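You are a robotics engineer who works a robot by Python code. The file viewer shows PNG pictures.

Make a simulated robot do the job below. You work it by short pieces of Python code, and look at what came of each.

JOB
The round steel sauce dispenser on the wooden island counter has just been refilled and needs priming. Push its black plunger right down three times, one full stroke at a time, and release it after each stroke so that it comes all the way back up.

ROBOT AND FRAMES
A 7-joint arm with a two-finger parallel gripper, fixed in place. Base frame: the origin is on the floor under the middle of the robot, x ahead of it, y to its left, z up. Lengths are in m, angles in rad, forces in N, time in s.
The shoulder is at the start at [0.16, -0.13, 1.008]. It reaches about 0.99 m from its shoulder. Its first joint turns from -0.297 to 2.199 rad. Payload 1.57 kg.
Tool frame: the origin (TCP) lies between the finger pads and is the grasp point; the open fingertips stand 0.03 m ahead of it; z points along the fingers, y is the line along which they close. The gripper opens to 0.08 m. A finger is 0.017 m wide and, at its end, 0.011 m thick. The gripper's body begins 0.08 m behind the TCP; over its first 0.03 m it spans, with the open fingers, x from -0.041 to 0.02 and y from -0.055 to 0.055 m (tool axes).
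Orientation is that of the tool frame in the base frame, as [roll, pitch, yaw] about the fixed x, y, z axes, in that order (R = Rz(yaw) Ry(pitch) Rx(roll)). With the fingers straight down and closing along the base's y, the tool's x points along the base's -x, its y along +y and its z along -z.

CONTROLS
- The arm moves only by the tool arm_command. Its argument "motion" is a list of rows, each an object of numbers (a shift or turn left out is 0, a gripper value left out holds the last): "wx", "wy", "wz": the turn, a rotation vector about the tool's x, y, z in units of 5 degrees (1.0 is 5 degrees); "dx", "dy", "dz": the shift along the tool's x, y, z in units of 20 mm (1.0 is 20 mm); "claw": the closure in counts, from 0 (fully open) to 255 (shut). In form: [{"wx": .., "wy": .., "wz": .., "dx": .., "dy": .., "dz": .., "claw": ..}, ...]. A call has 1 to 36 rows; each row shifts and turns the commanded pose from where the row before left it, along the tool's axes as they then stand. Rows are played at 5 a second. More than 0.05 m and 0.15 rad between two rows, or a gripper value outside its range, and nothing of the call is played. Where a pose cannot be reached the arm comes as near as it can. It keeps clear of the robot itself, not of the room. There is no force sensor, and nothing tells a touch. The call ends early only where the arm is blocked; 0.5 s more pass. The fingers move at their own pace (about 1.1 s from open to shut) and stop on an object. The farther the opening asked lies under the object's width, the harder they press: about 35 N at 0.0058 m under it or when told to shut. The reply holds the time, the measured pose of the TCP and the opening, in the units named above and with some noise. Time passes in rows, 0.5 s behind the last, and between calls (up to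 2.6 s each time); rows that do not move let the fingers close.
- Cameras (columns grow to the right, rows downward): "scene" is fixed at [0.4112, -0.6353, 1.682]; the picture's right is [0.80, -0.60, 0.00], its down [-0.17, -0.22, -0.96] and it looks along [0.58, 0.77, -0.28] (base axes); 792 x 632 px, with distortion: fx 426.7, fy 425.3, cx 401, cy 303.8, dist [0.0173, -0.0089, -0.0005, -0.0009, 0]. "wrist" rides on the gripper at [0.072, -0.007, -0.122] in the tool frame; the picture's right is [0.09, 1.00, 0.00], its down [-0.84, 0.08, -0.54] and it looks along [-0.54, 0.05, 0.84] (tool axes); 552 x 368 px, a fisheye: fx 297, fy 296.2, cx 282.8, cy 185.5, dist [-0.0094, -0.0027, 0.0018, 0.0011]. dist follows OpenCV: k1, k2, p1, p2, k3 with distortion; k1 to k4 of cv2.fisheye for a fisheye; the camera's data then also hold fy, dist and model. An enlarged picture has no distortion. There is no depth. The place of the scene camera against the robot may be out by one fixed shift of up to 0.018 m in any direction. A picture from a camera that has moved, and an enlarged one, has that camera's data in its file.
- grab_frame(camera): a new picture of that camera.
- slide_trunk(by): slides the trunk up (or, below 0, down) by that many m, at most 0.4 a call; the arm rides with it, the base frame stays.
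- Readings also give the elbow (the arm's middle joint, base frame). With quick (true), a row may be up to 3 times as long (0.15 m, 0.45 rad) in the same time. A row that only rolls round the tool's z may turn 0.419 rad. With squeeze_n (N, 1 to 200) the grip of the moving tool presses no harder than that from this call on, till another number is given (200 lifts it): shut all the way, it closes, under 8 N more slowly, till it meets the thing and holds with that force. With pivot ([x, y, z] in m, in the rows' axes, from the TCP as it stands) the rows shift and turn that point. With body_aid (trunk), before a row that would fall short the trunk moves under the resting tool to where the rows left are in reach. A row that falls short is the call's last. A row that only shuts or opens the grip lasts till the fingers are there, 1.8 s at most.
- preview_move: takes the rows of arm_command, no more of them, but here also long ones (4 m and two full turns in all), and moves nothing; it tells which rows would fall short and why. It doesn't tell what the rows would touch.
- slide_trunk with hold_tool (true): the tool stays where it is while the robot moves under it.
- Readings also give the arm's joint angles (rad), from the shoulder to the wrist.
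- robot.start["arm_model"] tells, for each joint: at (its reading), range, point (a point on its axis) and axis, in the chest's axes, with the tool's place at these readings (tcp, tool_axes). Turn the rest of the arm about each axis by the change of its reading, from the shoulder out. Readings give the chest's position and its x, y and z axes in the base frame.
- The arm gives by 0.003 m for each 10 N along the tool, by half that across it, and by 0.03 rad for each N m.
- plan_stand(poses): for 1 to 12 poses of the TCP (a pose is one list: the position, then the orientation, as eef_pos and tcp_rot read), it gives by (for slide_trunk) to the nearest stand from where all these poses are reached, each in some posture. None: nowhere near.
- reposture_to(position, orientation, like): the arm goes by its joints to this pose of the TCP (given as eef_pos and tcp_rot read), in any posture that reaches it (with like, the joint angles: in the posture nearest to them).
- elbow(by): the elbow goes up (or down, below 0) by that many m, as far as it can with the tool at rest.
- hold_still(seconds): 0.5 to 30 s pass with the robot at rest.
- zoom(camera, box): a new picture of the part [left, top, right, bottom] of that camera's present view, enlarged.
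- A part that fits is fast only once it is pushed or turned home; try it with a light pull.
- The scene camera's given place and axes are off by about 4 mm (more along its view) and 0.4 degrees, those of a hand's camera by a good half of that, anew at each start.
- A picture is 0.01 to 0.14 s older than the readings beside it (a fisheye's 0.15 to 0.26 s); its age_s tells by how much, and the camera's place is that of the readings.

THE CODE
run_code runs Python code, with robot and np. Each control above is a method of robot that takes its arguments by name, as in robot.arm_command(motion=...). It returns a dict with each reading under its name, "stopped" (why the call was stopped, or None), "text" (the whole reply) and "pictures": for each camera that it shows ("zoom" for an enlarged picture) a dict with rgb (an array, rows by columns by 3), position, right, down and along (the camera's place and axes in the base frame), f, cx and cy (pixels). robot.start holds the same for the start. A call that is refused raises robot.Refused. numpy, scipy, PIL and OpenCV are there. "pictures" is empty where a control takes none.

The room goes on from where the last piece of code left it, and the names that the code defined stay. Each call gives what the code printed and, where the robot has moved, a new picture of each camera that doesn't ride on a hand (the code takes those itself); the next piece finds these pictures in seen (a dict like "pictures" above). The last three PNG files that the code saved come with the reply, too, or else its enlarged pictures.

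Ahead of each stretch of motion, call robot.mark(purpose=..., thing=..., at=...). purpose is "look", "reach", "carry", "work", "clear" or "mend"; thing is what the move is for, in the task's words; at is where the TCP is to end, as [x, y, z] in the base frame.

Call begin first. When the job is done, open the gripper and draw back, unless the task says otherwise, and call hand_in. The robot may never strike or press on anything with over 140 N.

Request:
begin()

```text
The code runs in /workdir/runs/start0.
time: 0.0
eef_pos: [0.5316, 0.0905, 1.3373]
tcp_rot: [-3.141, 0.0, 3.142]
width: 0.0802
joint angles: [0.169, 0.293, 1.066, 1.002, -0.279, 1.979, 0.764]
elbow: [0.3006, -0.1209, 1.3887]
trunk travel left (down, up): [-0.582, 0.208]
chest position: [0.1601, -0.0006, 1.0075]
chest axes: [[1.0, 0.0, -0.0004], [0.0, 1.0, -0.0003], [0.0004, 0.0003, 1.0]]
at 0 s; pictures: scene
```

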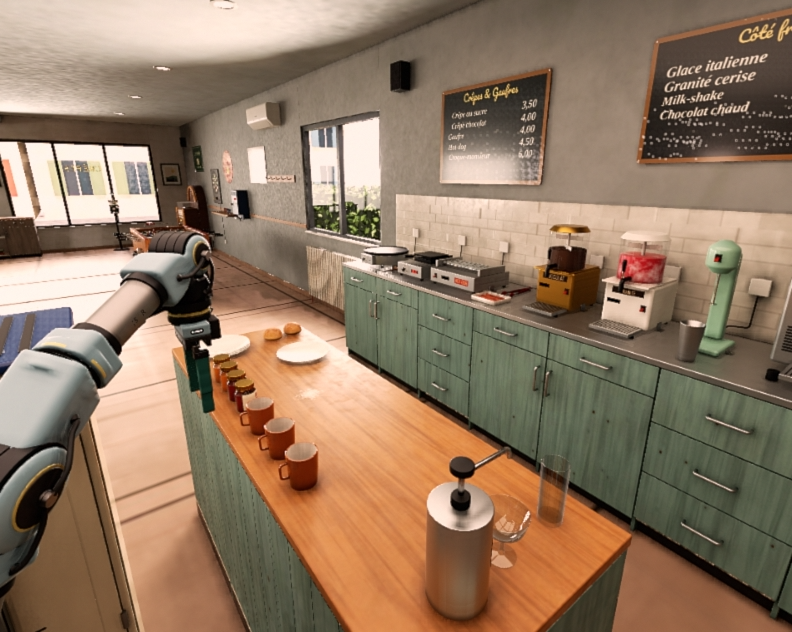

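```python
import json
from PIL import Image
print({k:v for k,v in robot.start.items() if k not in('pictures',)})
for k,p in robot.start['pictures'].items(): print(k,{a:b for a,b in p.items() if a!='rgb'})
z=robot.zoom(camera='scene',box=[390,420,610,632])
print(z['text']); print({a:b for a,b in z['pictures']['zoom'].items() if a!='rgb'})
Z0=z['pictures']['zoom']
Image.fromarray(Z0['rgb']).save('z0.png')
w=robot.grab_frame(camera='wrist'); W0=w['pictures']['wrist']
print({a:b for a,b in W0.items() if a!='rgb'})
Image.fromarray(W0['rgb']).resize((1104,736),Image.LANCZOS).save('w0.png')
```

```text
{'stopped': None, 'text': 'time: 0.0\neef_pos: [0.5316, 0.0905, 1.3373]\ntcp_rot: [-3.141, 0.0, 3.142]\nwidth: 0.0802\njoint angles: [0.169, 0.293, 1.066, 1.002, -0.279, 1.979, 0.764]\nelbow: [0.3006, -0.1209, 1.3887]\ntrunk travel left (down, up): [-0.582, 0.208]\nchest position: [0.1601, -0.0006, 1.0075]\nchest axes: [[1.0, 0.0, -0.0004], [0.0, 1.0, -0.0003], [0.0004, 0.0003, 1.0]]', 'time': 0.0, 'eef_pos': [0.5316, 0.0905, 1.3373], 'tcp_rot': [-3.141, 0.0, 3.142], 'width': 0.0802, 'joint angles': [0.169, 0.293, 1.066, 1.002, -0.279, 1.979, 0.764], 'elbow': [0.3006, -0.1209, 1.3887], 'trunk travel left (down, up)': [-0.582, 0.208], 'chest position': [0.1601, -0.0006, 1.0075], 'chest axes': [[1.0, 0.0, -0.0004], [0.0, 1.0, -0.0003], [0.0004, 0.0003, 1.0]], 'arm_model': {'at': [0.16965, 0.29287, 1.0657, 1.00199, -0.27908, 1.9799, 0.76376], 'range': [[-0.2618, 2.16421], [-0.31416, 2.70526], [-2.56563, 2.56563], [0.03491, 2.56563], [-2.86234, 2.86234], [-2.00713, 2.00713], [-3.00197, 3.00197]], 'point': [[-0.0004, -0.1303, -0.0996], [-0.0004, -0.1303, 0.0004], [0.0339, -0.1363, 0.1161], [0.1376, -0.1195, 0.3807], [0.2099, -0.0651, 0.4606], [0.3708, 0.089, 0.5574], [0.3709, 0.089,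 0.4874]], 'axis': [[0.0004, 0.0003, -1.0], [0.1689, 0.9856, 0.0004], [0.2841, -0.0491, 0.9575], [-0.7442, 0.6184, 0.2525], [0.6624, 0.6344, 0.3984], [-0.6916, 0.7222, -0.0001], [0.0006, 0.0004, -1.0]], 'slides': [False, False, False, False, False, False, False], 'tcp': [0.371, 0.0891, 0.3324], 'tool_axes': [[-1.0, 0.0, -0.0006], [0.0, 1.0, 0.0004], [0.0006, 0.0004, -1.0]]}}
scene {'position': array([ 0.4112, -0.6353,  1.682 ]), 'right': array([ 0.7981, -0.6026,  0.    ]), 'down': array([-0.1683, -0.2229, -0.9602]), 'along': array([ 0.5786,  0.7663, -0.2792]), 'f': 426.7, 'cx': 401.0, 'cy': 303.8, 'fy': 425.3, 'dist': array([ 0.0173, -0.0089, -0.0005, -0.0009,  0.    ]), 'model': 'radial', 'age_s': 0.035}
wrist {'position': array([0.4582, 0.0839, 1.4589]), 'right': array([-0.0918,  0.9958,  0.0013]), 'down': array([0.8369, 0.0764, 0.5421]), 'along': array([ 0.5398,  0.0508, -0.8403]), 'f': 297.0, 'cx': 282.8, 'cy': 185.5, 'fy': 296.2, 'dist': array([-0.0094, -0.0027,  0.0018,  0.0011]), 'model': 'fisheye', 'age_s': 0.179}
3.00 times; it has an f, cx and cy of its own
{'position': array([ 0.4112, -0.6353,  1.682 ]), 'right': array([ 0.7981, -0.6026,  0.    ]), 'down': array([-0.1683, -0.2229, -0.9602]), 'along': array([ 0.5786,  0.7663, -0.2792]), 'f': 1278.1, 'cx': 100.2, 'cy': -348.3, 'age_s': 0.035}
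{'position': array([0.4582, 0.0839, 1.4589]), 'right': array([-0.0918,  0.9958,  0.0013]), 'down': array([0.8369, 0.0764, 0.5421]), 'along': array([ 0.5398,  0.0508, -0.8403]), 'f': 297.0, 'cx': 282.8, 'cy': 185.5, 'fy': 296.2, 'dist': array([-0.0094, -0.0027,  0.0018,  0.0011]), 'model': 'fisheye', 'age_s': 0.179}
at 0 s; pictures: z0.png, w0.png
```

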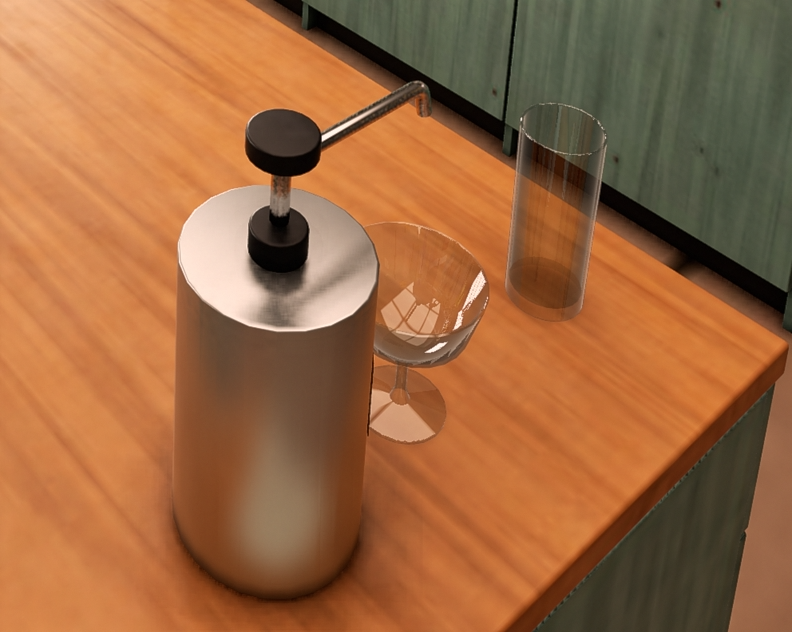

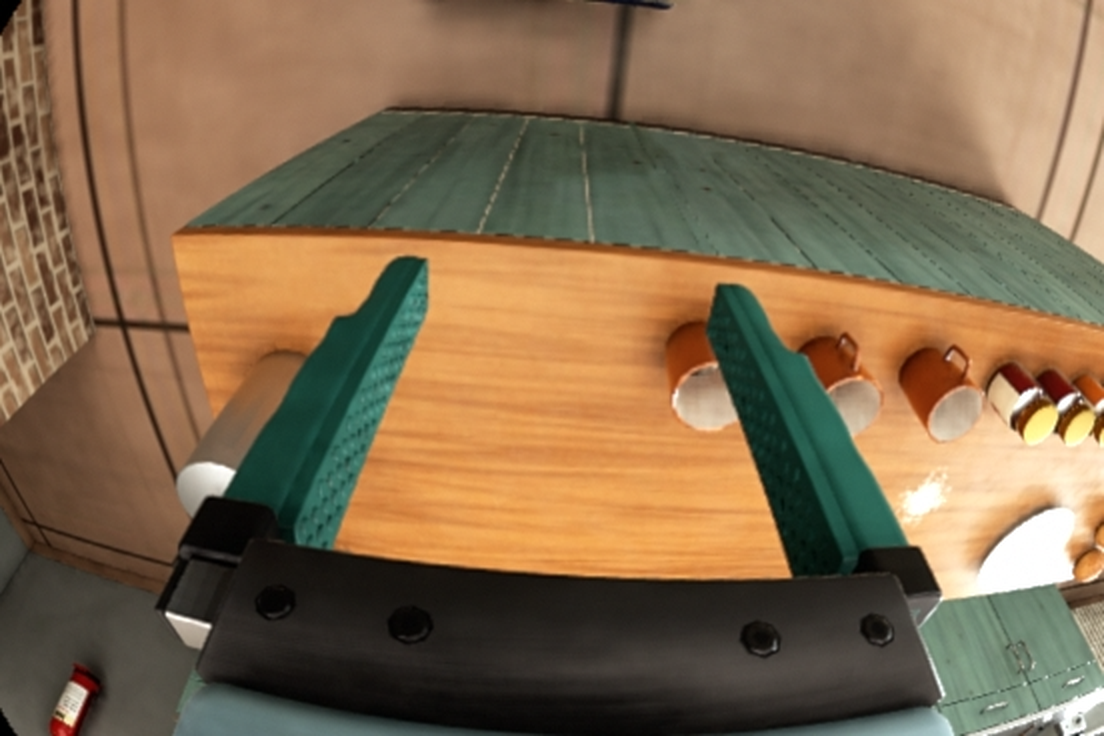

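```python
import cv2
from scipy.spatial.transform import Rotation as Rot
def ray(p,u,v):
    if p.get('model')=='fisheye':
        K=np.array([[p['f'],0,p['cx']],[0,p['fy'],p['cy']],[0,0,1]])
        x=(u-p['cx'])/p['f'];y=(v-p['cy'])/p['fy'];td=np.hypot(x,y);k=p['dist'];t=td
        for i in range(20): t=td/(1+k[0]*t**2+k[1]*t**4+k[2]*t**6+k[3]*t**8)
        d=np.array([np.sin(t)*x/td,np.sin(t)*y/td,np.cos(t)])
    elif p.get('model')=='radial':
        K=np.array([[p['f'],0,p['cx']],[0,p['fy'],p['cy']],[0,0,1]])
        x,y=cv2.undistortPoints(np.array([[[u,v]]],float),K,np.array(p['dist']))[0,0];d=np.array([x,y,1])
    else: d=np.array([(u-p['cx'])/p['f'],(v-p['cy'])/p['f'],1])
    d=d[0]*p['right']+d[1]*p['down']+d[2]*p['along']
    return np.array(p['position']),d/np.linalg.norm(d)
def proj(p,X):
    X=np.atleast_2d(X)-p['position'];c=np.stack([X@p['right'],X@p['down'],X@p['along']],1)
    if p.get('model')=='fisheye':
        r=np.hypot(c[:,0],c[:,1]);t=np.arctan2(r,c[:,2]);k=p['dist'];td=t*(1+k[0]*t**2+k[1]*t**4+k[2]*t**6+k[3]*t**8)
        return np.stack([p['cx']+p['f']*td*c[:,0]/r,p['cy']+p['fy']*td*c[:,1]/r],1)
    if p.get('model')=='radial':
        K=np.array([[p['f'],0,p['cx']],[0,p['fy'],p['cy']],[0,0,1]])
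        return cv2.projectPoints(c,np.zeros(3),np.zeros(3),K,np.array(p['dist']))[0][:,0]
    return np.stack([p['cx']+p['f']*c[:,0]/c[:,2],p['cy']+p['f']*c[:,1]/c[:,2]],1)
def onz(p,u,v,z):
    o,d=ray(p,u,v);return o+d*(z-o[2])/d[2]
def tri(*rs):
    A=sum(np.eye(3)-np.outer(d,d) for o,d in rs);b=sum((np.eye(3)-np.outer(d,d))@o for o,d in rs)
    X=np.linalg.solve(A,b);return X,[np.linalg.norm(np.cross(X-o,d)) for o,d in rs]
def zm(cam,box,name=None):
    p=robot.zoom(camera=cam,box=box)['pictures']['zoom']
    if name: Image.fromarray(p['rgb']).save(name)
    return p
S0=robot.start['pictures']['scene']
Z1=zm('scene',[410,436,530,532],'z1.png')
Z2=zm('scene',[190,335,370,500],'z2.png')
ZW=zm('wrist',[320,130,540,260],'zw.png')
for p in (Z1,Z2,ZW): print(p['rgb'].shape,{a:b for a,b in p.items() if a!='rgb'})
```

```text
(632, 792, 3) {'position': array([ 0.4112, -0.6353,  1.682 ]), 'right': array([ 0.7981, -0.6026,  0.    ]), 'down': array([-0.1683, -0.2229, -0.9602]), 'along': array([ 0.5786,  0.7663, -0.2792]), 'f': 2817.3, 'cx': -58.9, 'cy': -874.2, 'age_s': 0.035}
(632, 792, 3) {'position': array([ 0.4112, -0.6353,  1.682 ]), 'right': array([ 0.7981, -0.6026,  0.    ]), 'down': array([-0.1683, -0.2229, -0.9602]), 'along': array([ 0.5786,  0.7663, -0.2792]), 'f': 1634.5, 'cx': 856.9, 'cy': -119.6, 'age_s': 0.035}
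(552, 552, 3) {'position': array([0.4582, 0.0839, 1.4589]), 'right': array([-0.0918,  0.9958,  0.0013]), 'down': array([0.8369, 0.0764, 0.5421]), 'along': array([ 0.5398,  0.0508, -0.8403]), 'f': 498.6, 'cx': -63.0, 'cy': 251.9, 'age_s': 0.179}
at 0 s; pictures: z1.png, z2.png, zw.png
```

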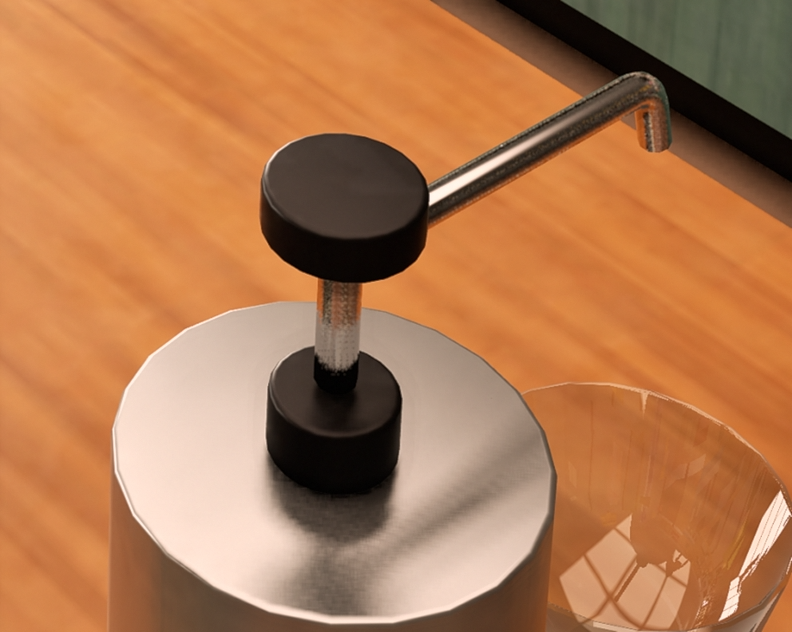

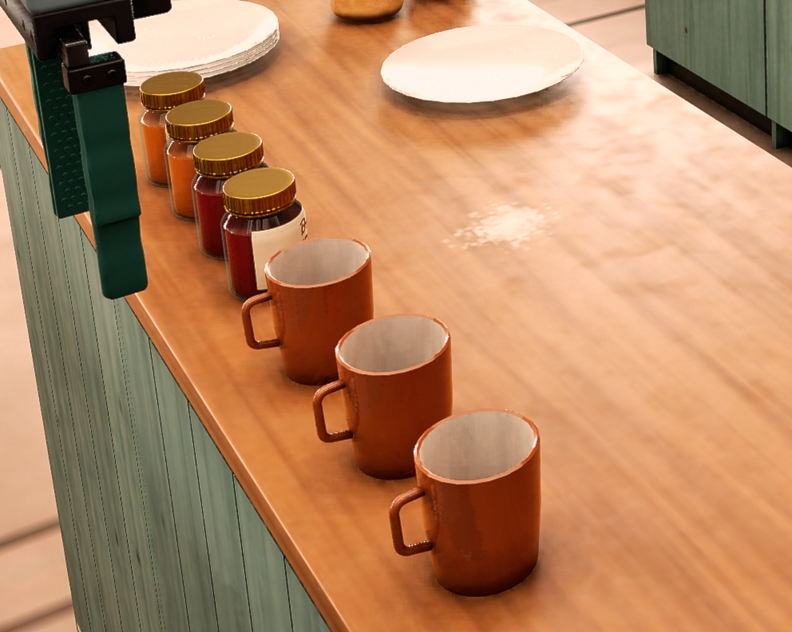

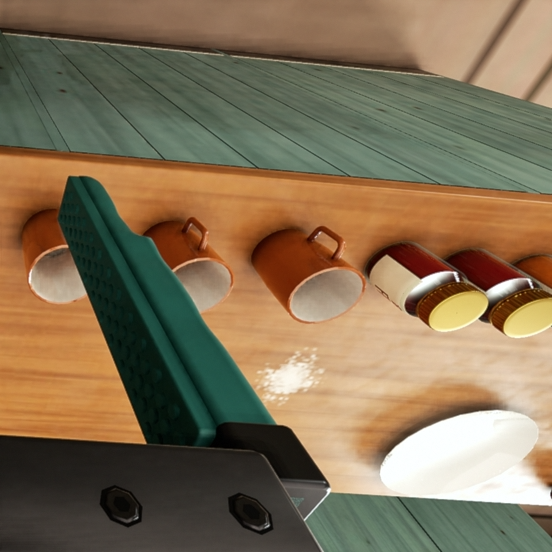

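```python
for n,a,b in [('mug3',(318,262),(327,295)),('jar1',(259,183),(458,311)),('jar2',(227,145),(531,318)),('powder',(502,226),(290,376))]:
    print(n,tri(ray(Z2,*a),ray(ZW,*b)))
# fingers in the scene
print(proj(Z2,[[0.5316,0.0905-0.0455,1.3373-0.03],[0.5316,0.0905+0.0455,1.3373-0.03]]))
ZW2=zm('wrist',[60,150,200,290],'zw2.png')
print({a:b for a,b in ZW2.items() if a!='rgb'})
for h in (0.88,0.9,0.92,0.95):
    print(h,onz(Z0,268,532,h),onz(Z0,787,345,h),onz(W0,87,117,h))
```

```text
mug3 (array([0.76448173, 0.55020539, 1.02289842]), [np.float64(0.0075354119360557725), np.float64(0.007535411936055463)])
jar1 (array([0.76758408, 0.70145769, 1.03014901]), [np.float64(0.00742536169001197), np.float64(0.007425361690011884)])
jar2 (array([0.76549856, 0.78171241, 1.03606026]), [np.float64(0.007463871143182972), np.float64(0.007463871143183011)])
powder (array([0.97241021, 0.66356927, 0.93873101]), [np.float64(0.007235837286668486), np.float64(0.007235837286668383)])
[[119.40015633 321.89002682]
 [ 69.48406643 238.34325283]]
{'position': array([0.4582, 0.0839, 1.4589]), 'right': array([-0.0918,  0.9958,  0.0013]), 'down': array([0.8369, 0.0764, 0.5421]), 'along': array([ 0.5398,  0.0508, -0.8403]), 'f': 776.1, 'cx': 775.1, 'cy': 152.0, 'age_s': 0.179}
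0.88 [ 0.89507505 -0.18024793  0.88      ] [ 1.3295991  -0.31294321  0.88      ] [ 0.67895462 -0.36233092  0.88      ]
0.9 [ 0.88300834 -0.19159586  0.9       ] [ 1.30669638 -0.32098204  0.9       ] [ 0.67132793 -0.3469144   0.9       ]
0.92 [ 0.87094163 -0.2029438   0.92      ] [ 1.28379366 -0.32902086  0.92      ] [ 0.66370123 -0.33149789  0.92      ]
0.95 [ 0.85284156 -0.21996569  0.95      ] [ 1.24943958 -0.34107909  0.95      ] [ 0.65226119 -0.30837313  0.95      ]
at 0 s; pictures: zw2.png
```

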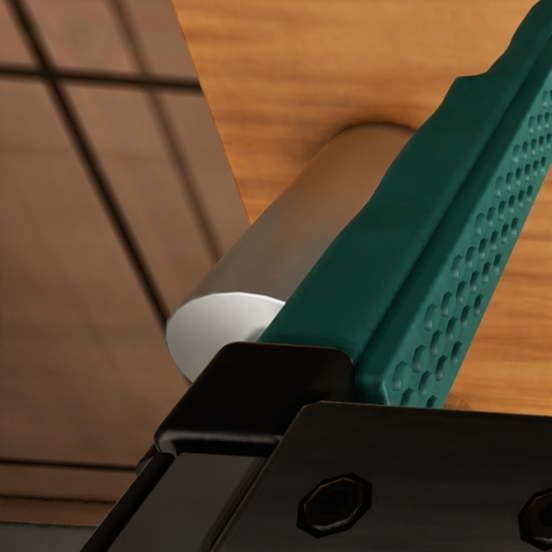

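```python
from scipy.optimize import least_squares
Z3=zm('scene',[160,300,260,420],'z3.png')
def shifted(p,s):
    q=dict(p);q['position']=np.array(p['position'])+s;return q
sh=np.array([0.002,-0.001,-0.012])
for n,a,b in [('mug3',(318,262),(327,295)),('jar1',(259,183),(458,311)),('jar2',(227,145),(531,318)),('powder',(502,226),(290,376))]:
    print(n,tri(ray(shifted(Z2,sh),*a),ray(ZW,*b)))
print(proj(shifted(Z3,sh),[[0.5316+dx,0.0905+dy,1.3373-0.03] for dx in(-0.0085,0.0085) for dy in (-0.051,-0.04,0.04,0.051)]))
def circ(c,r,n=200):
    t=np.linspace(0,2*np.pi,n);return np.array(c)+r*np.stack([np.cos(t),np.sin(t),0*t],1)
def cres(p,c,r,pts):
    out=[]
    for u,v in pts:
        X=onz(p,u,v,c[2]);out.append(np.hypot(*(X[:2]-np.array(c[:2])))-r)
    return out
lid=[(113,440),(135,372),(185,330),(285,301),(420,325),(520,395),(556,475),(535,548),(470,600),(365,622),(250,607),(150,540)]
base=[(175,520),(195,560),(235,590),(280,598),(325,585),(352,555)]
for H in (0.92,0.93,0.94):
    def f(x):
        return cres(shifted(Z1,sh),[x[0],x[1],x[2]],x[3],lid)+cres(shifted(Z0,sh),[x[0],x[1],H],x[3],base)
    s=least_squares(f,[0.865,-0.21,1.16,0.06]);x=s.x;print(H,x,np.abs(s.fun).max())
    def zat(p,u,v,xy):
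        o,d=ray(p,u,v);t=((np.array(xy)-o[:2])@d[:2])/(d[:2]@d[:2]);return o+t*d
    print(' cap',zat(shifted(Z1,sh),345,186,x[:2]),'collar',zat(shifted(Z1,sh),335,387,x[:2]))
    print(' lid in wrist',proj(ZW2,circ(x[:3],x[3],9)).round())
    print(' coupe',onz(shifted(Z0,sh),400,403,H))
```

```text
mug3 (array([0.77497539, 0.56974931, 1.00189176]), [np.float64(0.004321369392662882), np.float64(0.004321369392662633)])
jar1 (array([0.78050127, 0.73215043, 1.00562576]), [np.float64(0.0038262244848954997), np.float64(0.003826224484895337)])
jar2 (array([0.77974147, 0.81971318, 1.00952059]), [np.float64(0.0036504382541760667), np.float64(0.003650438254175669)])
powder (array([0.98326204, 0.67794515, 0.92170371]), [np.float64(0.003057662249499745), np.float64(0.0030576622494995183)])
[[344.76507205 609.61588996]
 [336.03403915 594.44258984]
 [278.42031191 494.31808167]
 [271.2244493  481.81269035]
 [403.76631375 591.94616388]
 [394.44830828 577.19825236]
 [332.88026957 479.7525071 ]
 [325.18061801 467.56601715]]
0.92 [ 0.87648642 -0.19700249  1.11468559  0.05917795] 0.0010517609428342886
 cap [ 0.87687291 -0.19741081  1.19833349] collar [ 0.87676641 -0.19729816  1.13540993]
 lid in wrist [[303. 431.]
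 [360. 418.]
 [375. 378.]
 [334. 330.]
 [257. 305.]
 [194. 321.]
 [187. 366.]
 [233. 411.]
 [303. 431.]]
 coupe [ 1.00606355 -0.19719444  0.92      ]
0.93 [ 0.87030926 -0.20285979  1.12208978  0.05838891] 0.0010377372574102428
 cap [ 0.87069061 -0.20326267  1.20462237] collar [ 0.87058553 -0.20315151  1.1425378 ]
 lid in wrist [[286. 433.]
 [344. 420.]
 [358. 380.]
 [315. 332.]
 [237. 307.]
 [174. 323.]
 [168. 368.]
 [215. 413.]
 [286. 433.]]
 coupe [ 0.9981587  -0.20304918  0.93      ]
0.94 [ 0.86413211 -0.20871709  1.12949397  0.05759987] 0.001023713738868573
 cap [ 0.8645083  -0.20911453  1.21091126] collar [ 0.86440464 -0.20900487  1.14966567]
 lid in wrist [[268. 435.]
 [326. 422.]
 [339. 382.]
 [296. 333.]
 [217. 308.]
 [154. 325.]
 [148. 370.]
 [197. 415.]
 [268. 435.]]
 coupe [ 0.99025386 -0.20890393  0.94      ]
at 0 s; pictures: z3.png
```

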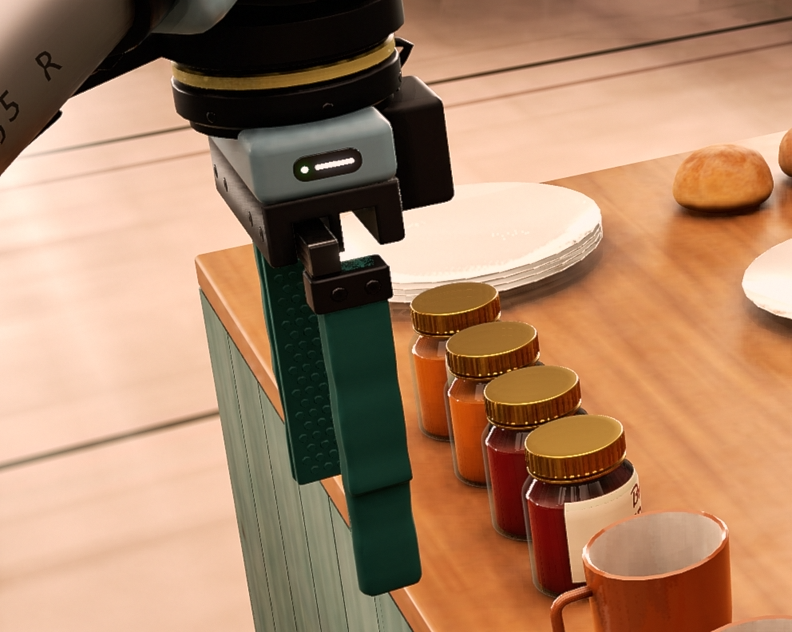

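```python
def adj(p,s,rv):
    q=dict(p);q['position']=np.array(p['position'])+s;R=Rot.from_rotvec(rv).as_matrix()
    for k in('right','down','along'):q[k]=R@np.array(p[k])
    return q
wl=[(167,335),(175,310),(200,296),(240,292),(283,301),(175,362),(188,378)]
wb=[(340,131),(370,123),(410,128)]
pairs=[((318,262),(327,295)),((259,183),(458,311)),((227,145),(531,318)),((502,226),(290,376))]
tips=np.array([[0.5316-0.0085,0.0905-0.051,1.3073],[0.5316+0.0085,0.0905-0.051,1.3073],[0.5316-0.0085,0.0905+0.04,1.3073]])
tp=np.array([[362,599],[422,583],[297,486]])
def f(x):
    s,rv,s2,rv2=x[:3],x[3:6],x[6:9],x[9:12];cx,cy,zl,r,H=x[12:17]
    A=lambda p:adj(p,s,rv);B=lambda p:adj(p,s2,rv2)
    o=list(np.array(cres(A(Z1),[cx,cy,zl],r,lid)+cres(A(Z0),[cx,cy,H],r,base)+cres(B(ZW2),[cx,cy,zl],r,wl)+cres(B(ZW2),[cx,cy,H],r,wb))/0.001)
    for a,b in pairs:
        (o1,d1),(o2,d2)=ray(A(Z2),*a),ray(B(ZW),*b);n=np.cross(d1,d2);o.append((o1-o2)@n/np.linalg.norm(n)/0.002)
    o.append((tri(ray(A(Z2),*pairs[3][0]),ray(B(ZW),*pairs[3][1]))[0][2]-H)/0.008)
    o+=list(((proj(A(Z3),tips)-tp)/5).ravel())
    o+=list(s/0.01)+list(rv/0.005)+list(s2/0.002)+list(rv2/0.003)
    return np.array(o)
s=least_squares(f,np.r_[np.zeros(12),0.865,-0.21,1.13,0.058,0.93]);X=s.x
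print(X.round(4),np.abs(s.fun).max());print(np.sqrt(np.diag(np.linalg.inv(s.jac.T@s.jac))).round(4))
A=lambda p:adj(p,X[:3],X[3:6])
cap=zat(A(Z1),345,186,X[12:14]);print('cap',cap,'collar',zat(A(Z1),335,387,X[12:14]))
cp=onz(A(Z0),400,403,X[16]);print('coupe',cp,'spout',zat(A(Z1),655,148,cp[:2]))
def Rtool(tilt,yaw=0):
    # fingers down, leaned forward by tilt
    return Rot.from_euler('z',yaw)*Rot.from_euler('y',-tilt)*Rot.from_matrix(np.diag([-1.,1,-1]))
for t in (0,10,15,20,25,30,40):
    R=Rtool(np.radians(t));e=R.as_euler('xyz');zt=R.as_matrix()[:,2]
    ps=[list(cap+[0,0,dz]-0.03*zt)+list(e) for dz in (0.06,0.015,-0.06)]
    print(t,robot.plan_stand(poses=ps)['text'])
```

```text
[-5.2000e-03 -7.5000e-03 -6.4000e-03 -3.1000e-03  4.2000e-03 -2.2000e-03
  1.7000e-03 -3.0000e-04 -3.0000e-04 -1.2000e-03 -1.8000e-03  1.2000e-03
  8.6980e-01 -2.0440e-01  1.1147e+00  5.9200e-02  9.1720e-01] 1.287122269367079
[0.0029 0.0074 0.0043 0.0025 0.0031 0.0032 0.0016 0.002  0.0017 0.0026
 0.0024 0.0027 0.0046 0.0031 0.0037 0.0008 0.006 ]
cap [ 0.87029662 -0.2048715   1.198949  ] collar [ 0.87016185 -0.20472839  1.13552728]
coupe [ 1.00020596 -0.20474403  0.91724534] spout [ 1.0003556  -0.20494715  1.15244073]
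0 by: None
10 by: None
15 by: 0.2
20 by: 0.2
25 by: 0.2
30 by: 0.2
40 by: 0.2
at 0 s; pictures: scene
```

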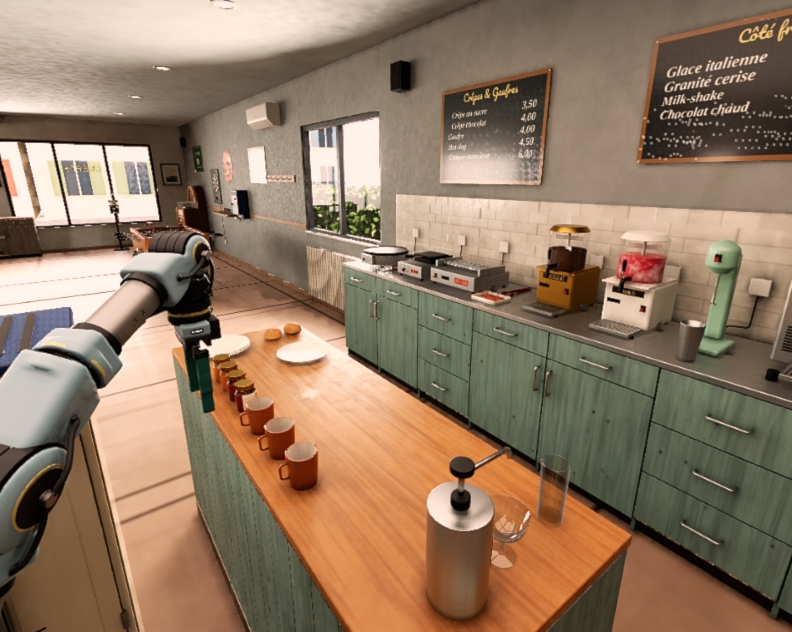

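```python
def pose(r): return np.array(r['eef_pos']),Rot.from_euler('xyz',r['tcp_rot'])
def rows_for(p,R,poses,claw=None):
    rows=[]
    for i,(q,Q) in enumerate(poses):
        d=R.inv().apply(q-p)/0.02;w=(R.inv()*Q).as_rotvec()/np.radians(5)
        row=dict(dx=float(d[0]),dy=float(d[1]),dz=float(d[2]),wx=float(w[0]),wy=float(w[1]),wz=float(w[2]))
        if claw is not None: row['claw']=int(claw[i] if hasattr(claw,'__len__') else claw)
        rows.append(row);p,R=q,Q
    return rows
def ease(n):
    t=np.arange(1,n+1)/n;return (1-np.cos(np.pi*t))/2
RT=Rtool(np.radians(20))
TIP=np.array([0.006,0,0.03])   # lower edge of the shut fingertips, tool axes
hover=cap+[0,0,0.05]-RT.apply(TIP)
print(hover)
robot.mark(purpose='reach',thing='black plunger of the sauce dispenser',at=[float(a) for a in hover])
r=robot.slide_trunk(by=0.2,hold_tool=True);print(r['text'])
p0,R0=pose(r)
def approach(p0,R0,p1,R1,n=16):
    c=np.array([p0[0]+0.7*(p1[0]-p0[0]),p0[1]+0.8*(p1[1]-p0[1]),p0[2]-0.01]);rv=(R0.inv()*R1).as_rotvec()
    return [((1-s)**2*p0+2*s*(1-s)*c+s*s*p1,R0*Rot.from_rotvec(rv*s)) for s in ease(n)]
ps=approach(p0,R0,hover,RT,18)
print([round(float(np.linalg.norm(b[0]-a[0])),3) for a,b in zip(ps,ps[1:])])
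rows=rows_for(p0,R0,ps+[(hover-[0,0,0.11],RT)],claw=255)
print(robot.preview_move(motion=rows)['text'])
```

```text
[ 0.86567417 -0.2048715   1.2791919 ]
time: 3.4
eef_pos: [0.5332, 0.0901, 1.3379]
tcp_rot: [-3.14, -0.001, 3.142]
width: 0.0802
joint angles: [0.408, 0.164, 1.066, 1.7, -0.147, 1.365, 0.684]
elbow: [0.2497, -0.1311, 1.6006]
trunk travel left (down, up): [-0.783, 0.007]
chest position: [0.1607, 0.0004, 1.2036]
chest axes: [[1.0, 0.0, -0.0004], [0.0, 1.0, -0.0003], [0.0004, 0.0003, 1.0]]
[0.015, 0.024, 0.031, 0.037, 0.041, 0.042, 0.042, 0.041, 0.037, 0.033, 0.029, 0.024, 0.019, 0.014, 0.01, 0.006, 0.002]
every row is in reach
at 3 s; pictures: scene
```

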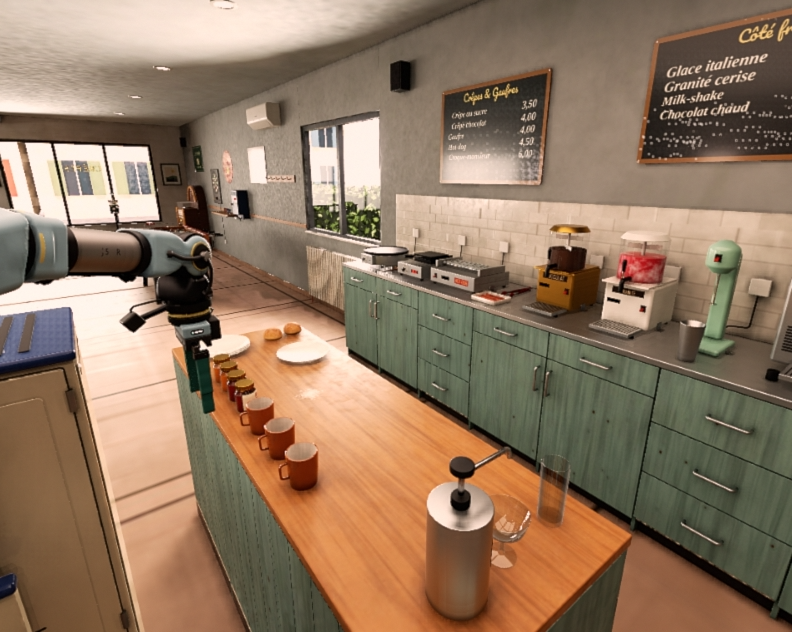

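```python
robot.mark(purpose='reach',thing='black plunger of the sauce dispenser',at=[float(a) for a in hover])
r=robot.arm_command(motion=rows_for(p0,R0,ps,claw=255));print(r['text'])
cmd=hover.copy()
W1=robot.grab_frame(camera='wrist')['pictures']['wrist']
Image.fromarray(W1['rgb']).resize((1104,736),Image.LANCZOS).save('w1.png')
print(proj(W1,cap))
u,v=proj(W1,cap)[0]
ZW3=zm('wrist',[int(u-70),int(v-70),int(u+70),int(v+70)],'zw3.png')
Z4=zm('scene',[390,405,545,529],'z4.png')
for p in (ZW3,Z4): print({a:b for a,b in p.items() if a!='rgb'})
```

```text
time: 7.8
eef_pos: [0.8651, -0.2062, 1.2792]
tcp_rot: [-3.142, 0.344, 3.14]
width: 0.0
joint angles: [0.51, 0.749, 0.798, 1.079, -0.574, 1.157, 0.19]
elbow: [0.4275, -0.2459, 1.4837]
joints allow a turn about the tool's z of: [3.142, -3.316]
trunk travel left (down, up): [-0.783, 0.007]
chest position: [0.1603, 0.0007, 1.2075]
chest axes: [[1.0, 0.0, -0.0006], [0.0, 1.0, 0.0], [0.0006, 0.0, 1.0]]
[[284.81556235  91.10768979]]
{'position': array([ 0.7551, -0.2109,  1.3683]), 'right': array([-0.0861,  0.9958, -0.0312]), 'down': array([0.6042, 0.0771, 0.7932]), 'along': array([ 0.7922,  0.0494, -0.6083]), 'f': 995.6, 'cx': 270.9, 'cy': 634.5, 'age_s': 0.186}
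{'position': array([ 0.4112, -0.6353,  1.682 ]), 'right': array([ 0.7981, -0.6026,  0.    ]), 'down': array([-0.1683, -0.2229, -0.9602]), 'along': array([ 0.5786,  0.7663, -0.2792]), 'f': 2179.3, 'cx': 56.8, 'cy': -517.7, 'age_s': 0.041}
at 8 s; pictures: scene, w1.png, zw3.png, z4.png
```

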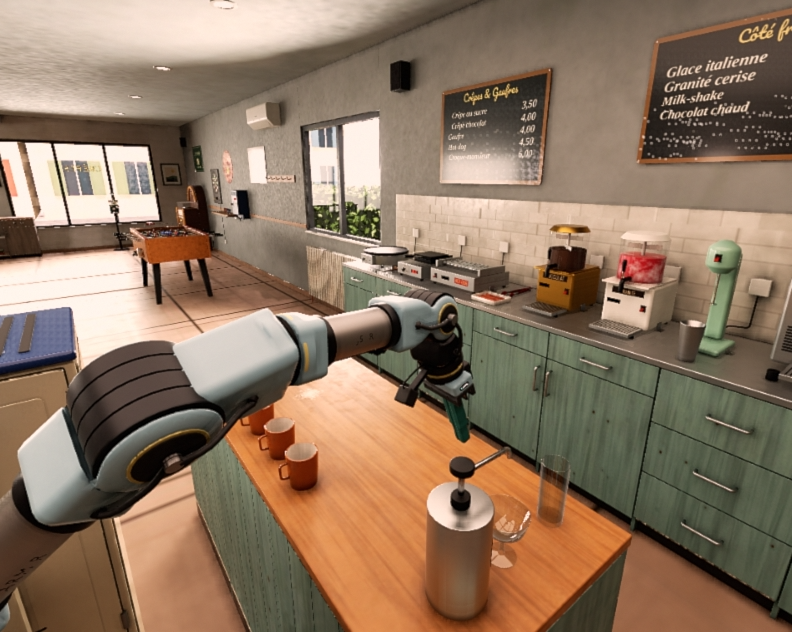

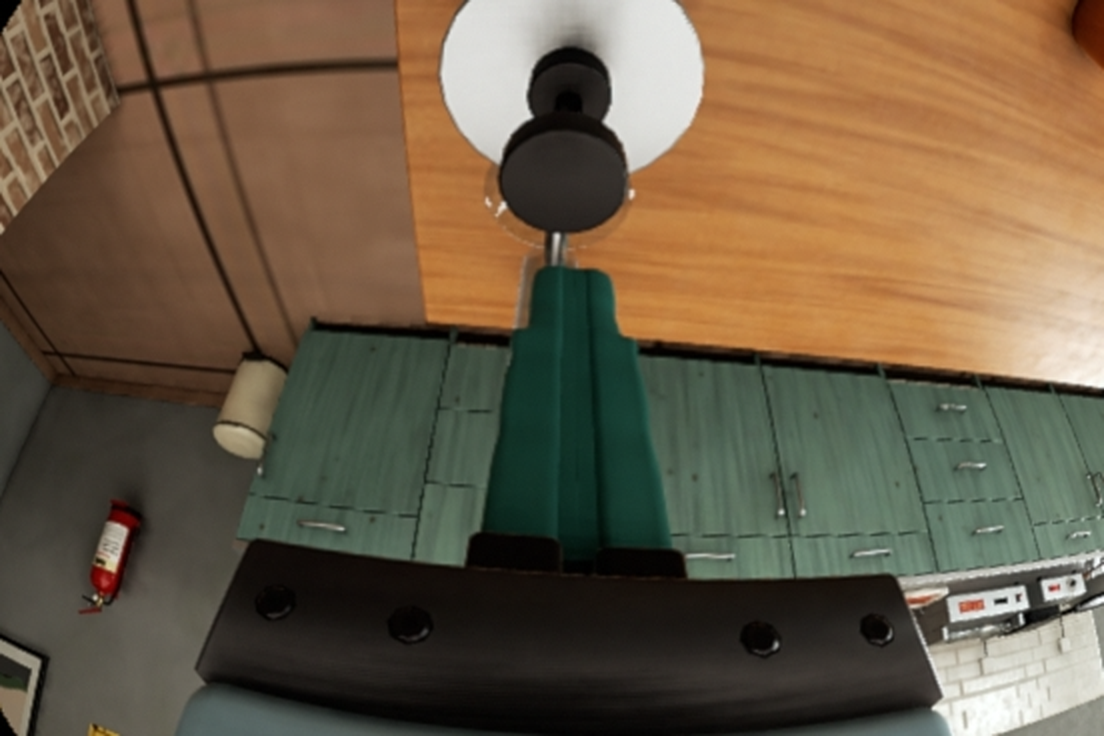

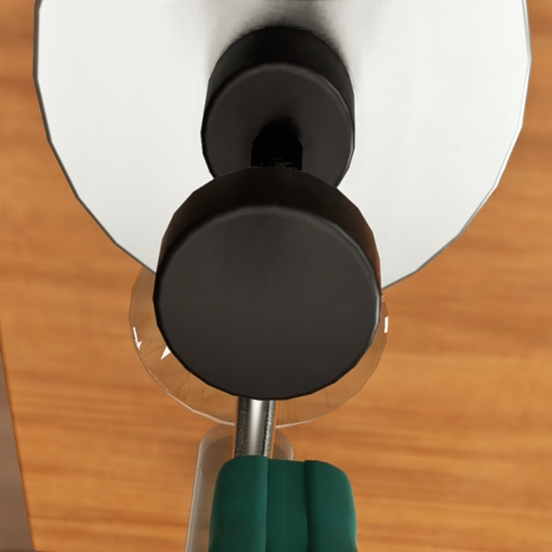

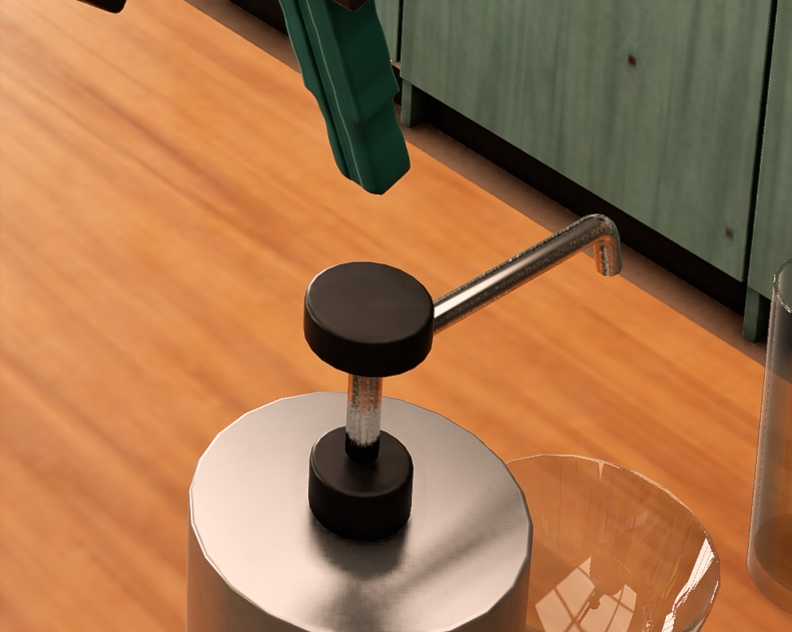

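```python
p1,R1=pose(r)
capW=[(156,300),(175,247),(215,216),(270,206),(325,218),(366,255),(380,300),(366,350),(320,389),(265,399),(205,383),(168,345)]
capS=[(262,180),(285,146),(340,133),(395,146),(428,190),(405,226),(350,239),(290,222)]
capSb=[(275,252),(310,275),(350,282),(395,272),(420,252)]
capWb=[(215,179),(275,167),(330,184)]
colW=[(202,130),(222,83),(278,63),(335,87),(354,135),(340,183),(213,175)]
colS=[(268,387),(285,357),(380,358),(402,392),(380,422),(335,432),(288,418)]
lidW=[(34,75),(48,140),(78,198),(117,245),(410,275),(460,235),(497,183),(522,125),(531,60)]
tips2=p1+R1.apply([[0.0085,-0.011,0.03],[-0.0085,-0.011,0.03],[0.0085,0.011,0.03]]);tp2=np.array([[378,197],[411,167],[340,173]])
def f2(x):
    s,rv,s2,rv2=x[:3],x[3:6],x[6:9],x[9:12];cx,cy,zl,rr,H,zc,rc,zb,zk,rk=x[12:22]
    A=lambda p:adj(p,s,rv);M=R1*R0.inv();B=lambda p:adj(p,M.apply(s2),M.apply(rv2))
    o=cres(A(Z1),[cx,cy,zc],rc,capS)+cres(A(Z1),[cx,cy,zb],rc,capSb)+cres(A(Z1),[cx,cy,zk],rk,colS)
    o+=cres(B(ZW3),[cx,cy,zc],rc,capW)+cres(B(ZW3),[cx,cy,zb],rc,capWb)+cres(B(ZW3),[cx,cy,zk],rk,colW)+cres(B(ZW3),[cx,cy,zl],rr,lidW)
    return np.r_[f(x[:17]),np.array(o)/0.0007,((proj(A(Z4),tips2)-tp2)/5).ravel()]
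s=least_squares(f2,np.r_[X,1.199,0.023,1.182,1.135,0.018]);X2=s.x
print(X2.round(4),np.abs(s.fun).max());print(np.sqrt(np.diag(np.linalg.inv(s.jac.T@s.jac))).round(4))
A=lambda p:adj(p,X2[:3],X2[3:6])
print(proj(A(Z4),tips2))
print('free stem',X2[19]-X2[20])
```

```text
[-7.3000e-03 -1.4500e-02 -1.3000e-03 -4.5000e-03  2.4000e-03 -2.3000e-03
  1.3000e-03 -7.0000e-04 -6.0000e-04 -4.2000e-03 -5.9000e-03 -1.0000e-03
  8.7310e-01 -2.0840e-01  1.1149e+00  6.0100e-02  9.1660e-01  1.2006e+00
  2.1800e-02  1.1874e+00  1.1360e+00  1.7700e-02] 1.9526663758678602
[0.0022 0.002  0.002  0.0021 0.0024 0.0025 0.0011 0.0014 0.0014 0.0019
 0.0018 0.0013 0.0017 0.0016 0.002  0.0003 0.0027 0.0017 0.0002 0.0017
 0.0019 0.0002]
[[380.73825782 198.98533505]
 [415.50156032 166.9053883 ]
 [334.20739183 167.90521311]]
free stem 0.05143227639287584
at 8 s; pictures: none, as the robot has not moved
```

```python
XY=hover[:2]+np.array([0.005,-0.002]);ZC=1.231
def go(points,claw=None):
    global cmd
    rr=robot.arm_command(motion=rows_for(cmd,RT,[(np.array(q,float),RT) for q in points],claw=claw))
    cmd=np.array(points[-1],float);print(rr['stopped'],rr['time'],'cmd',cmd.round(4),'got',rr['eef_pos'],rr['tcp_rot']);return rr
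def look(tag):
    a=zm('scene',[410,436,530,532],f's_{tag}.png')
    im=Image.fromarray(a['rgb']).copy()
    from PIL import ImageDraw
    d=ImageDraw.Draw(im)
    for k in range(0,60,10):
        c=circ([X2[12],X2[13],X2[19]-k/1000],X2[18],100);q=proj(A(a),c);i=q[:,1].argmax()
        d.line([q[i,0]-8,q[i,1],q[i,0]+8,q[i,1]],fill=(0,255,0));d.text((q[i,0]+10,q[i,1]-5),str(k),fill=(0,255,0))
    im.save(f's_{tag}.png')
    b=zm('wrist',[214,40,354,180],f'w_{tag}.png')
    return a,b
pts=[[*(hover[:2]+(XY-hover[:2])*s),z] for s,z in [(0.3,1.271),(0.7,1.257),(1,1.243),(1,1.233),(1,1.224),(1,1.215),(1,1.206),(1,1.197),(1,1.191)]]
robot.mark(purpose='work',thing='black plunger of the sauce dispenser',at=[float(a) for a in pts[-1]])
r=go(pts);a1,b1=look('1a')
```

```text
None 9.8 cmd [ 0.8707 -0.2069  1.191 ] got [0.8676, -0.2065, 1.2102] [-3.14, 0.366, -3.14]
at 10 s; pictures: scene, s_1a.png, w_1a.png
```

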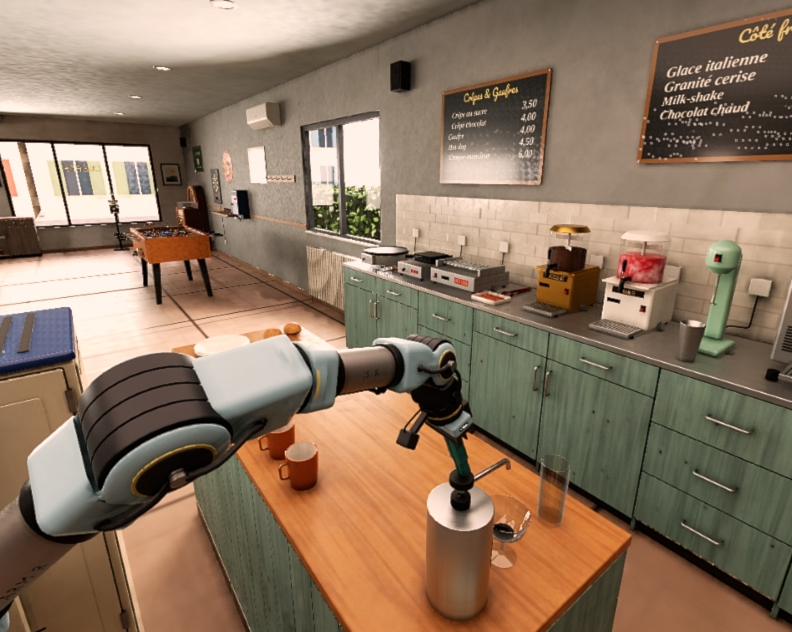

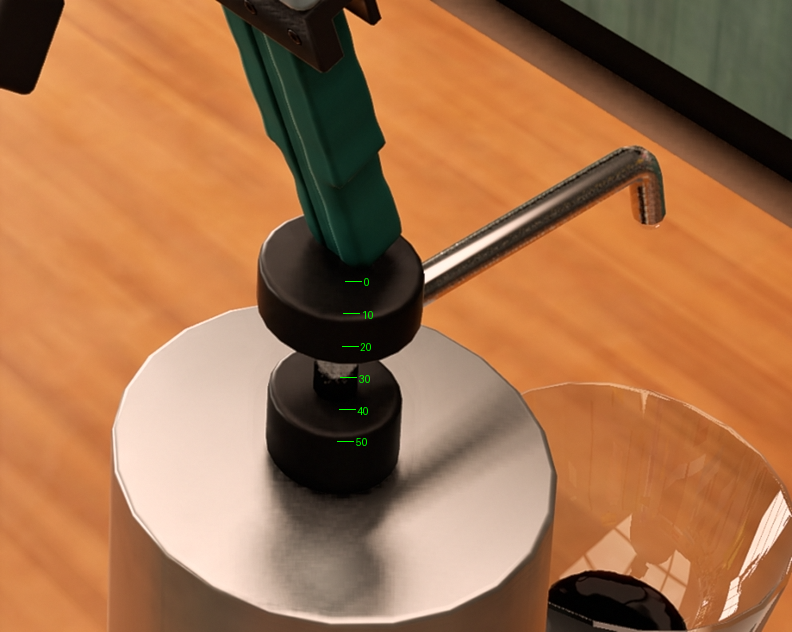

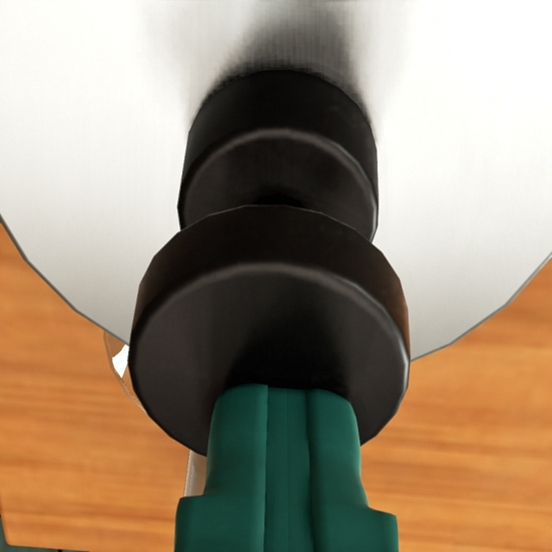

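```python
g=robot.grab_frame(camera='wrist');print(g['text'],[k for k in g]);print({a:b for a,b in g['pictures']['wrist'].items() if a!='rgb'})
print({a:b for a,b in b1.items() if a!='rgb'})
print(r['text'])
a2,b2=look('1b')
```

```text
taken ['stopped', 'text', 'taken', 'pictures']
{'position': array([ 0.7574, -0.2132,  1.2972]), 'right': array([-0.0848,  0.9958, -0.0349]), 'down': array([0.5859, 0.0783, 0.8066]), 'along': array([ 0.8059,  0.048 , -0.5901]), 'f': 297.0, 'cx': 282.8, 'cy': 185.5, 'fy': 296.2, 'dist': array([-0.0094, -0.0027,  0.0018,  0.0011]), 'model': 'fisheye', 'age_s': 0.197}
{'position': array([ 0.7574, -0.2132,  1.2972]), 'right': array([-0.0848,  0.9958, -0.0349]), 'down': array([0.5859, 0.0783, 0.8066]), 'along': array([ 0.8059,  0.048 , -0.5901]), 'f': 1041.8, 'cx': 270.9, 'cy': 571.3, 'age_s': 0.197}
time: 9.8
eef_pos: [0.8676, -0.2065, 1.2102]
tcp_rot: [-3.14, 0.366, -3.14]
width: 0.0
joint angles: [0.52, 0.782, 0.749, 1.223, -0.604, 0.967, 0.236]
elbow: [0.4379, -0.2587, 1.4765]
joints allow a turn about the tool's z of: [3.491, -3.491]
trunk travel left (down, up): [-0.783, 0.007]
chest position: [0.1588, 0.0003, 1.2077]
chest axes: [[1.0, 0.0, 0.0008], [0.0, 1.0, -0.0002], [-0.0008, 0.0002, 1.0]]
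at 10 s; pictures: s_1b.png, w_1b.png
```

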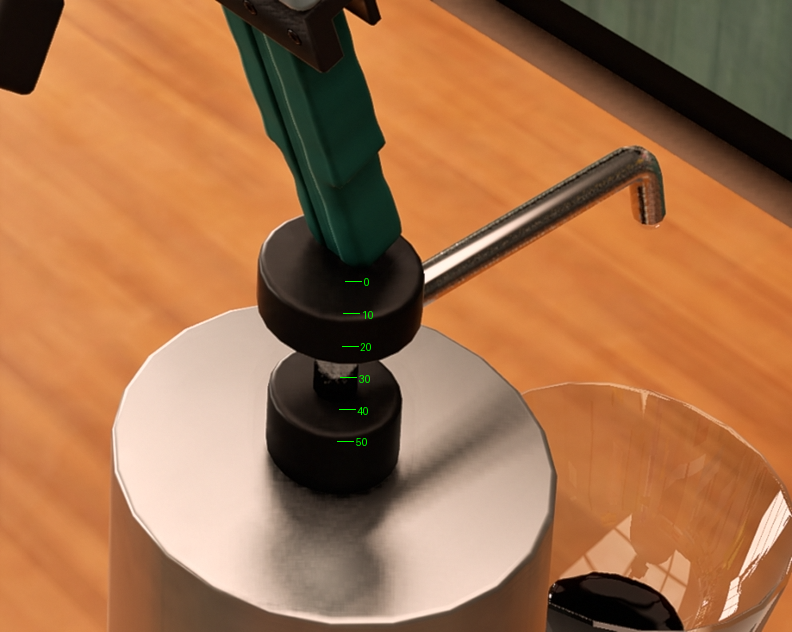

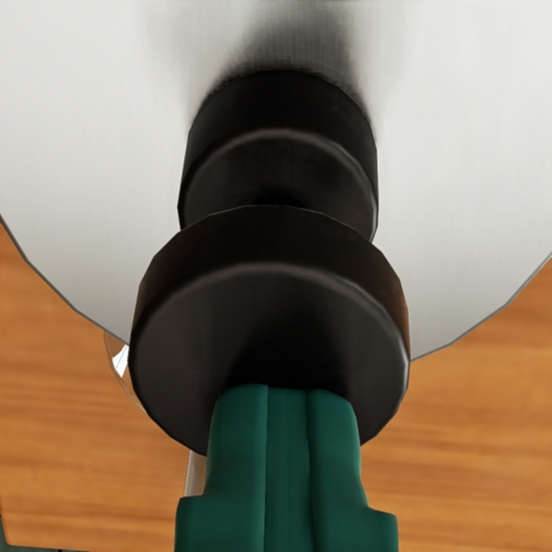

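```python
for uv in [(435,205),(530,148),(630,92),(655,148)]:
    o,d=ray(A(Z1),*uv);print(o+d*(X2[13]-o[1])/d[1])
def drop(a):
    # plunger travel from the spout bend's shift against the first picture
    t=cv2.cvtColor(Z1['rgb'],cv2.COLOR_RGB2GRAY)
    g=cv2.cvtColor(a['rgb'],cv2.COLOR_RGB2GRAY).astype(float)
    # lower edge of the cap's left flank is dark: use spout bend row instead
    col=a['rgb'][:,520:530].astype(float).mean(1);sat=(col[:,0]-col[:,2])
    m=np.where(sat[100:330]<0.55*np.median(sat[100:330]))[0]+100
    return m.min(),m.max(),m.mean()
print(drop(Z1),drop(a2))
pts=[[*XY,1.188],[*XY,1.185]]
robot.mark(purpose='work',thing='black plunger of the sauce dispenser',at=[float(a) for a in pts[-1]])
r=go(pts);print(r['text']);a3,b3=look('1c');print(drop(a3))
```

```text
[ 0.90940387 -0.20843122  1.17724143]
[ 0.94790445 -0.20843122  1.17836436]
[ 0.99102346 -0.20843122  1.17820101]
[ 1.00506393 -0.20843122  1.15289011]
(np.int64(131), np.int64(169), np.float64(150.0)) (np.int64(203), np.int64(242), np.float64(222.5))
None 10.9 cmd [ 0.8707 -0.2069  1.185 ] got [0.8674, -0.2064, 1.2101] [-3.137, 0.371, -3.141]
time: 10.9
eef_pos: [0.8674, -0.2064, 1.2101]
tcp_rot: [-3.137, 0.371, -3.141]
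width: 0.0
joint angles: [0.52, 0.78, 0.745, 1.227, -0.606, 0.96, 0.239]
elbow: [0.4379, -0.2587, 1.4765]
joints allow a turn about the tool's z of: [3.491, -3.491]
trunk travel left (down, up): [-0.783, 0.007]
chest position: [0.1583, 0.0003, 1.2075]
chest axes: [[1.0, 0.0, 0.0012], [0.0, 1.0, -0.0003], [-0.0012, 0.0003, 1.0]]
(np.int64(203), np.int64(242), np.float64(222.5))
at 11 s; pictures: scene, s_1c.png, w_1c.png
```

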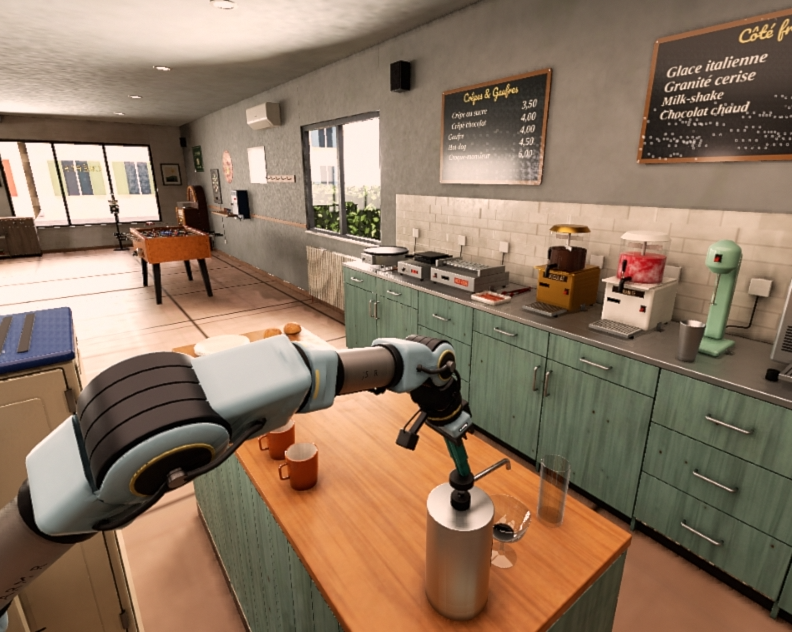

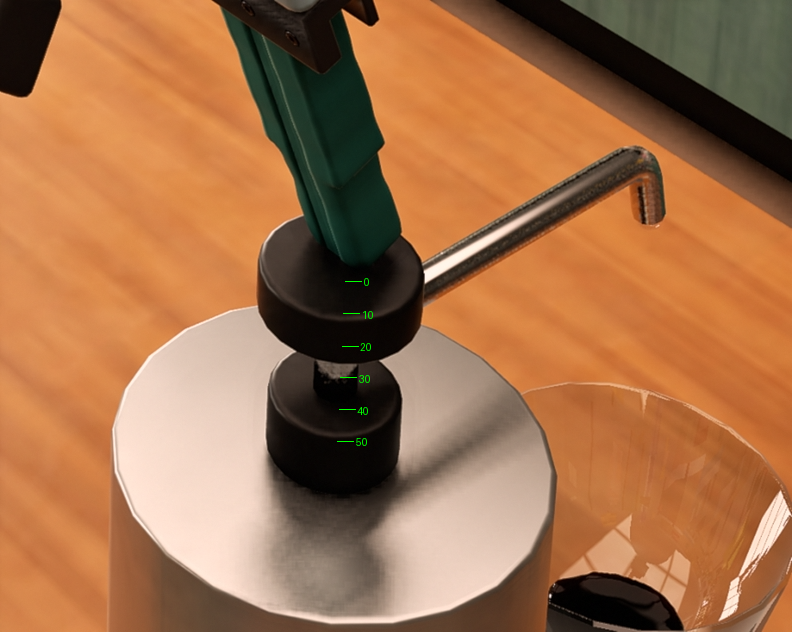

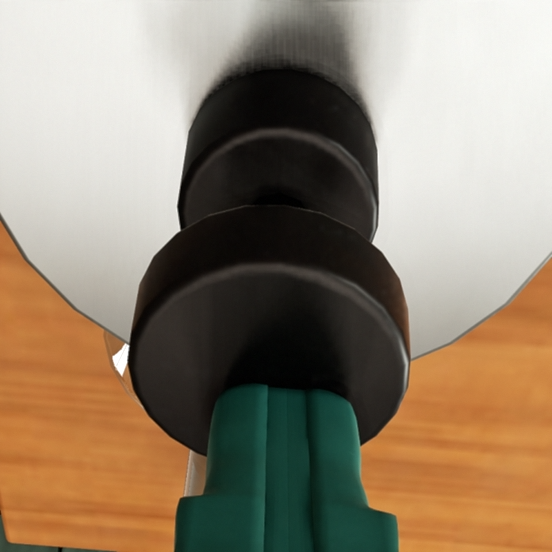

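```python
UP=1.245
pts=[[*XY,z] for z in (1.197,1.212,1.227,1.239,UP)]
robot.mark(purpose='clear',thing='black plunger of the sauce dispenser',at=[float(a) for a in pts[-1]])
r=go(pts);a4,b4=look('1up');print(drop(Z1),drop(a4))
```

```text
None 12.4 cmd [ 0.8707 -0.2069  1.245 ] got [0.8689, -0.2063, 1.2458] [3.138, 0.347, 3.141]
(np.int64(131), np.int64(169), np.float64(150.0)) (np.int64(131), np.int64(169), np.float64(150.0))
at 12 s; pictures: scene, s_1up.png, w_1up.png
```

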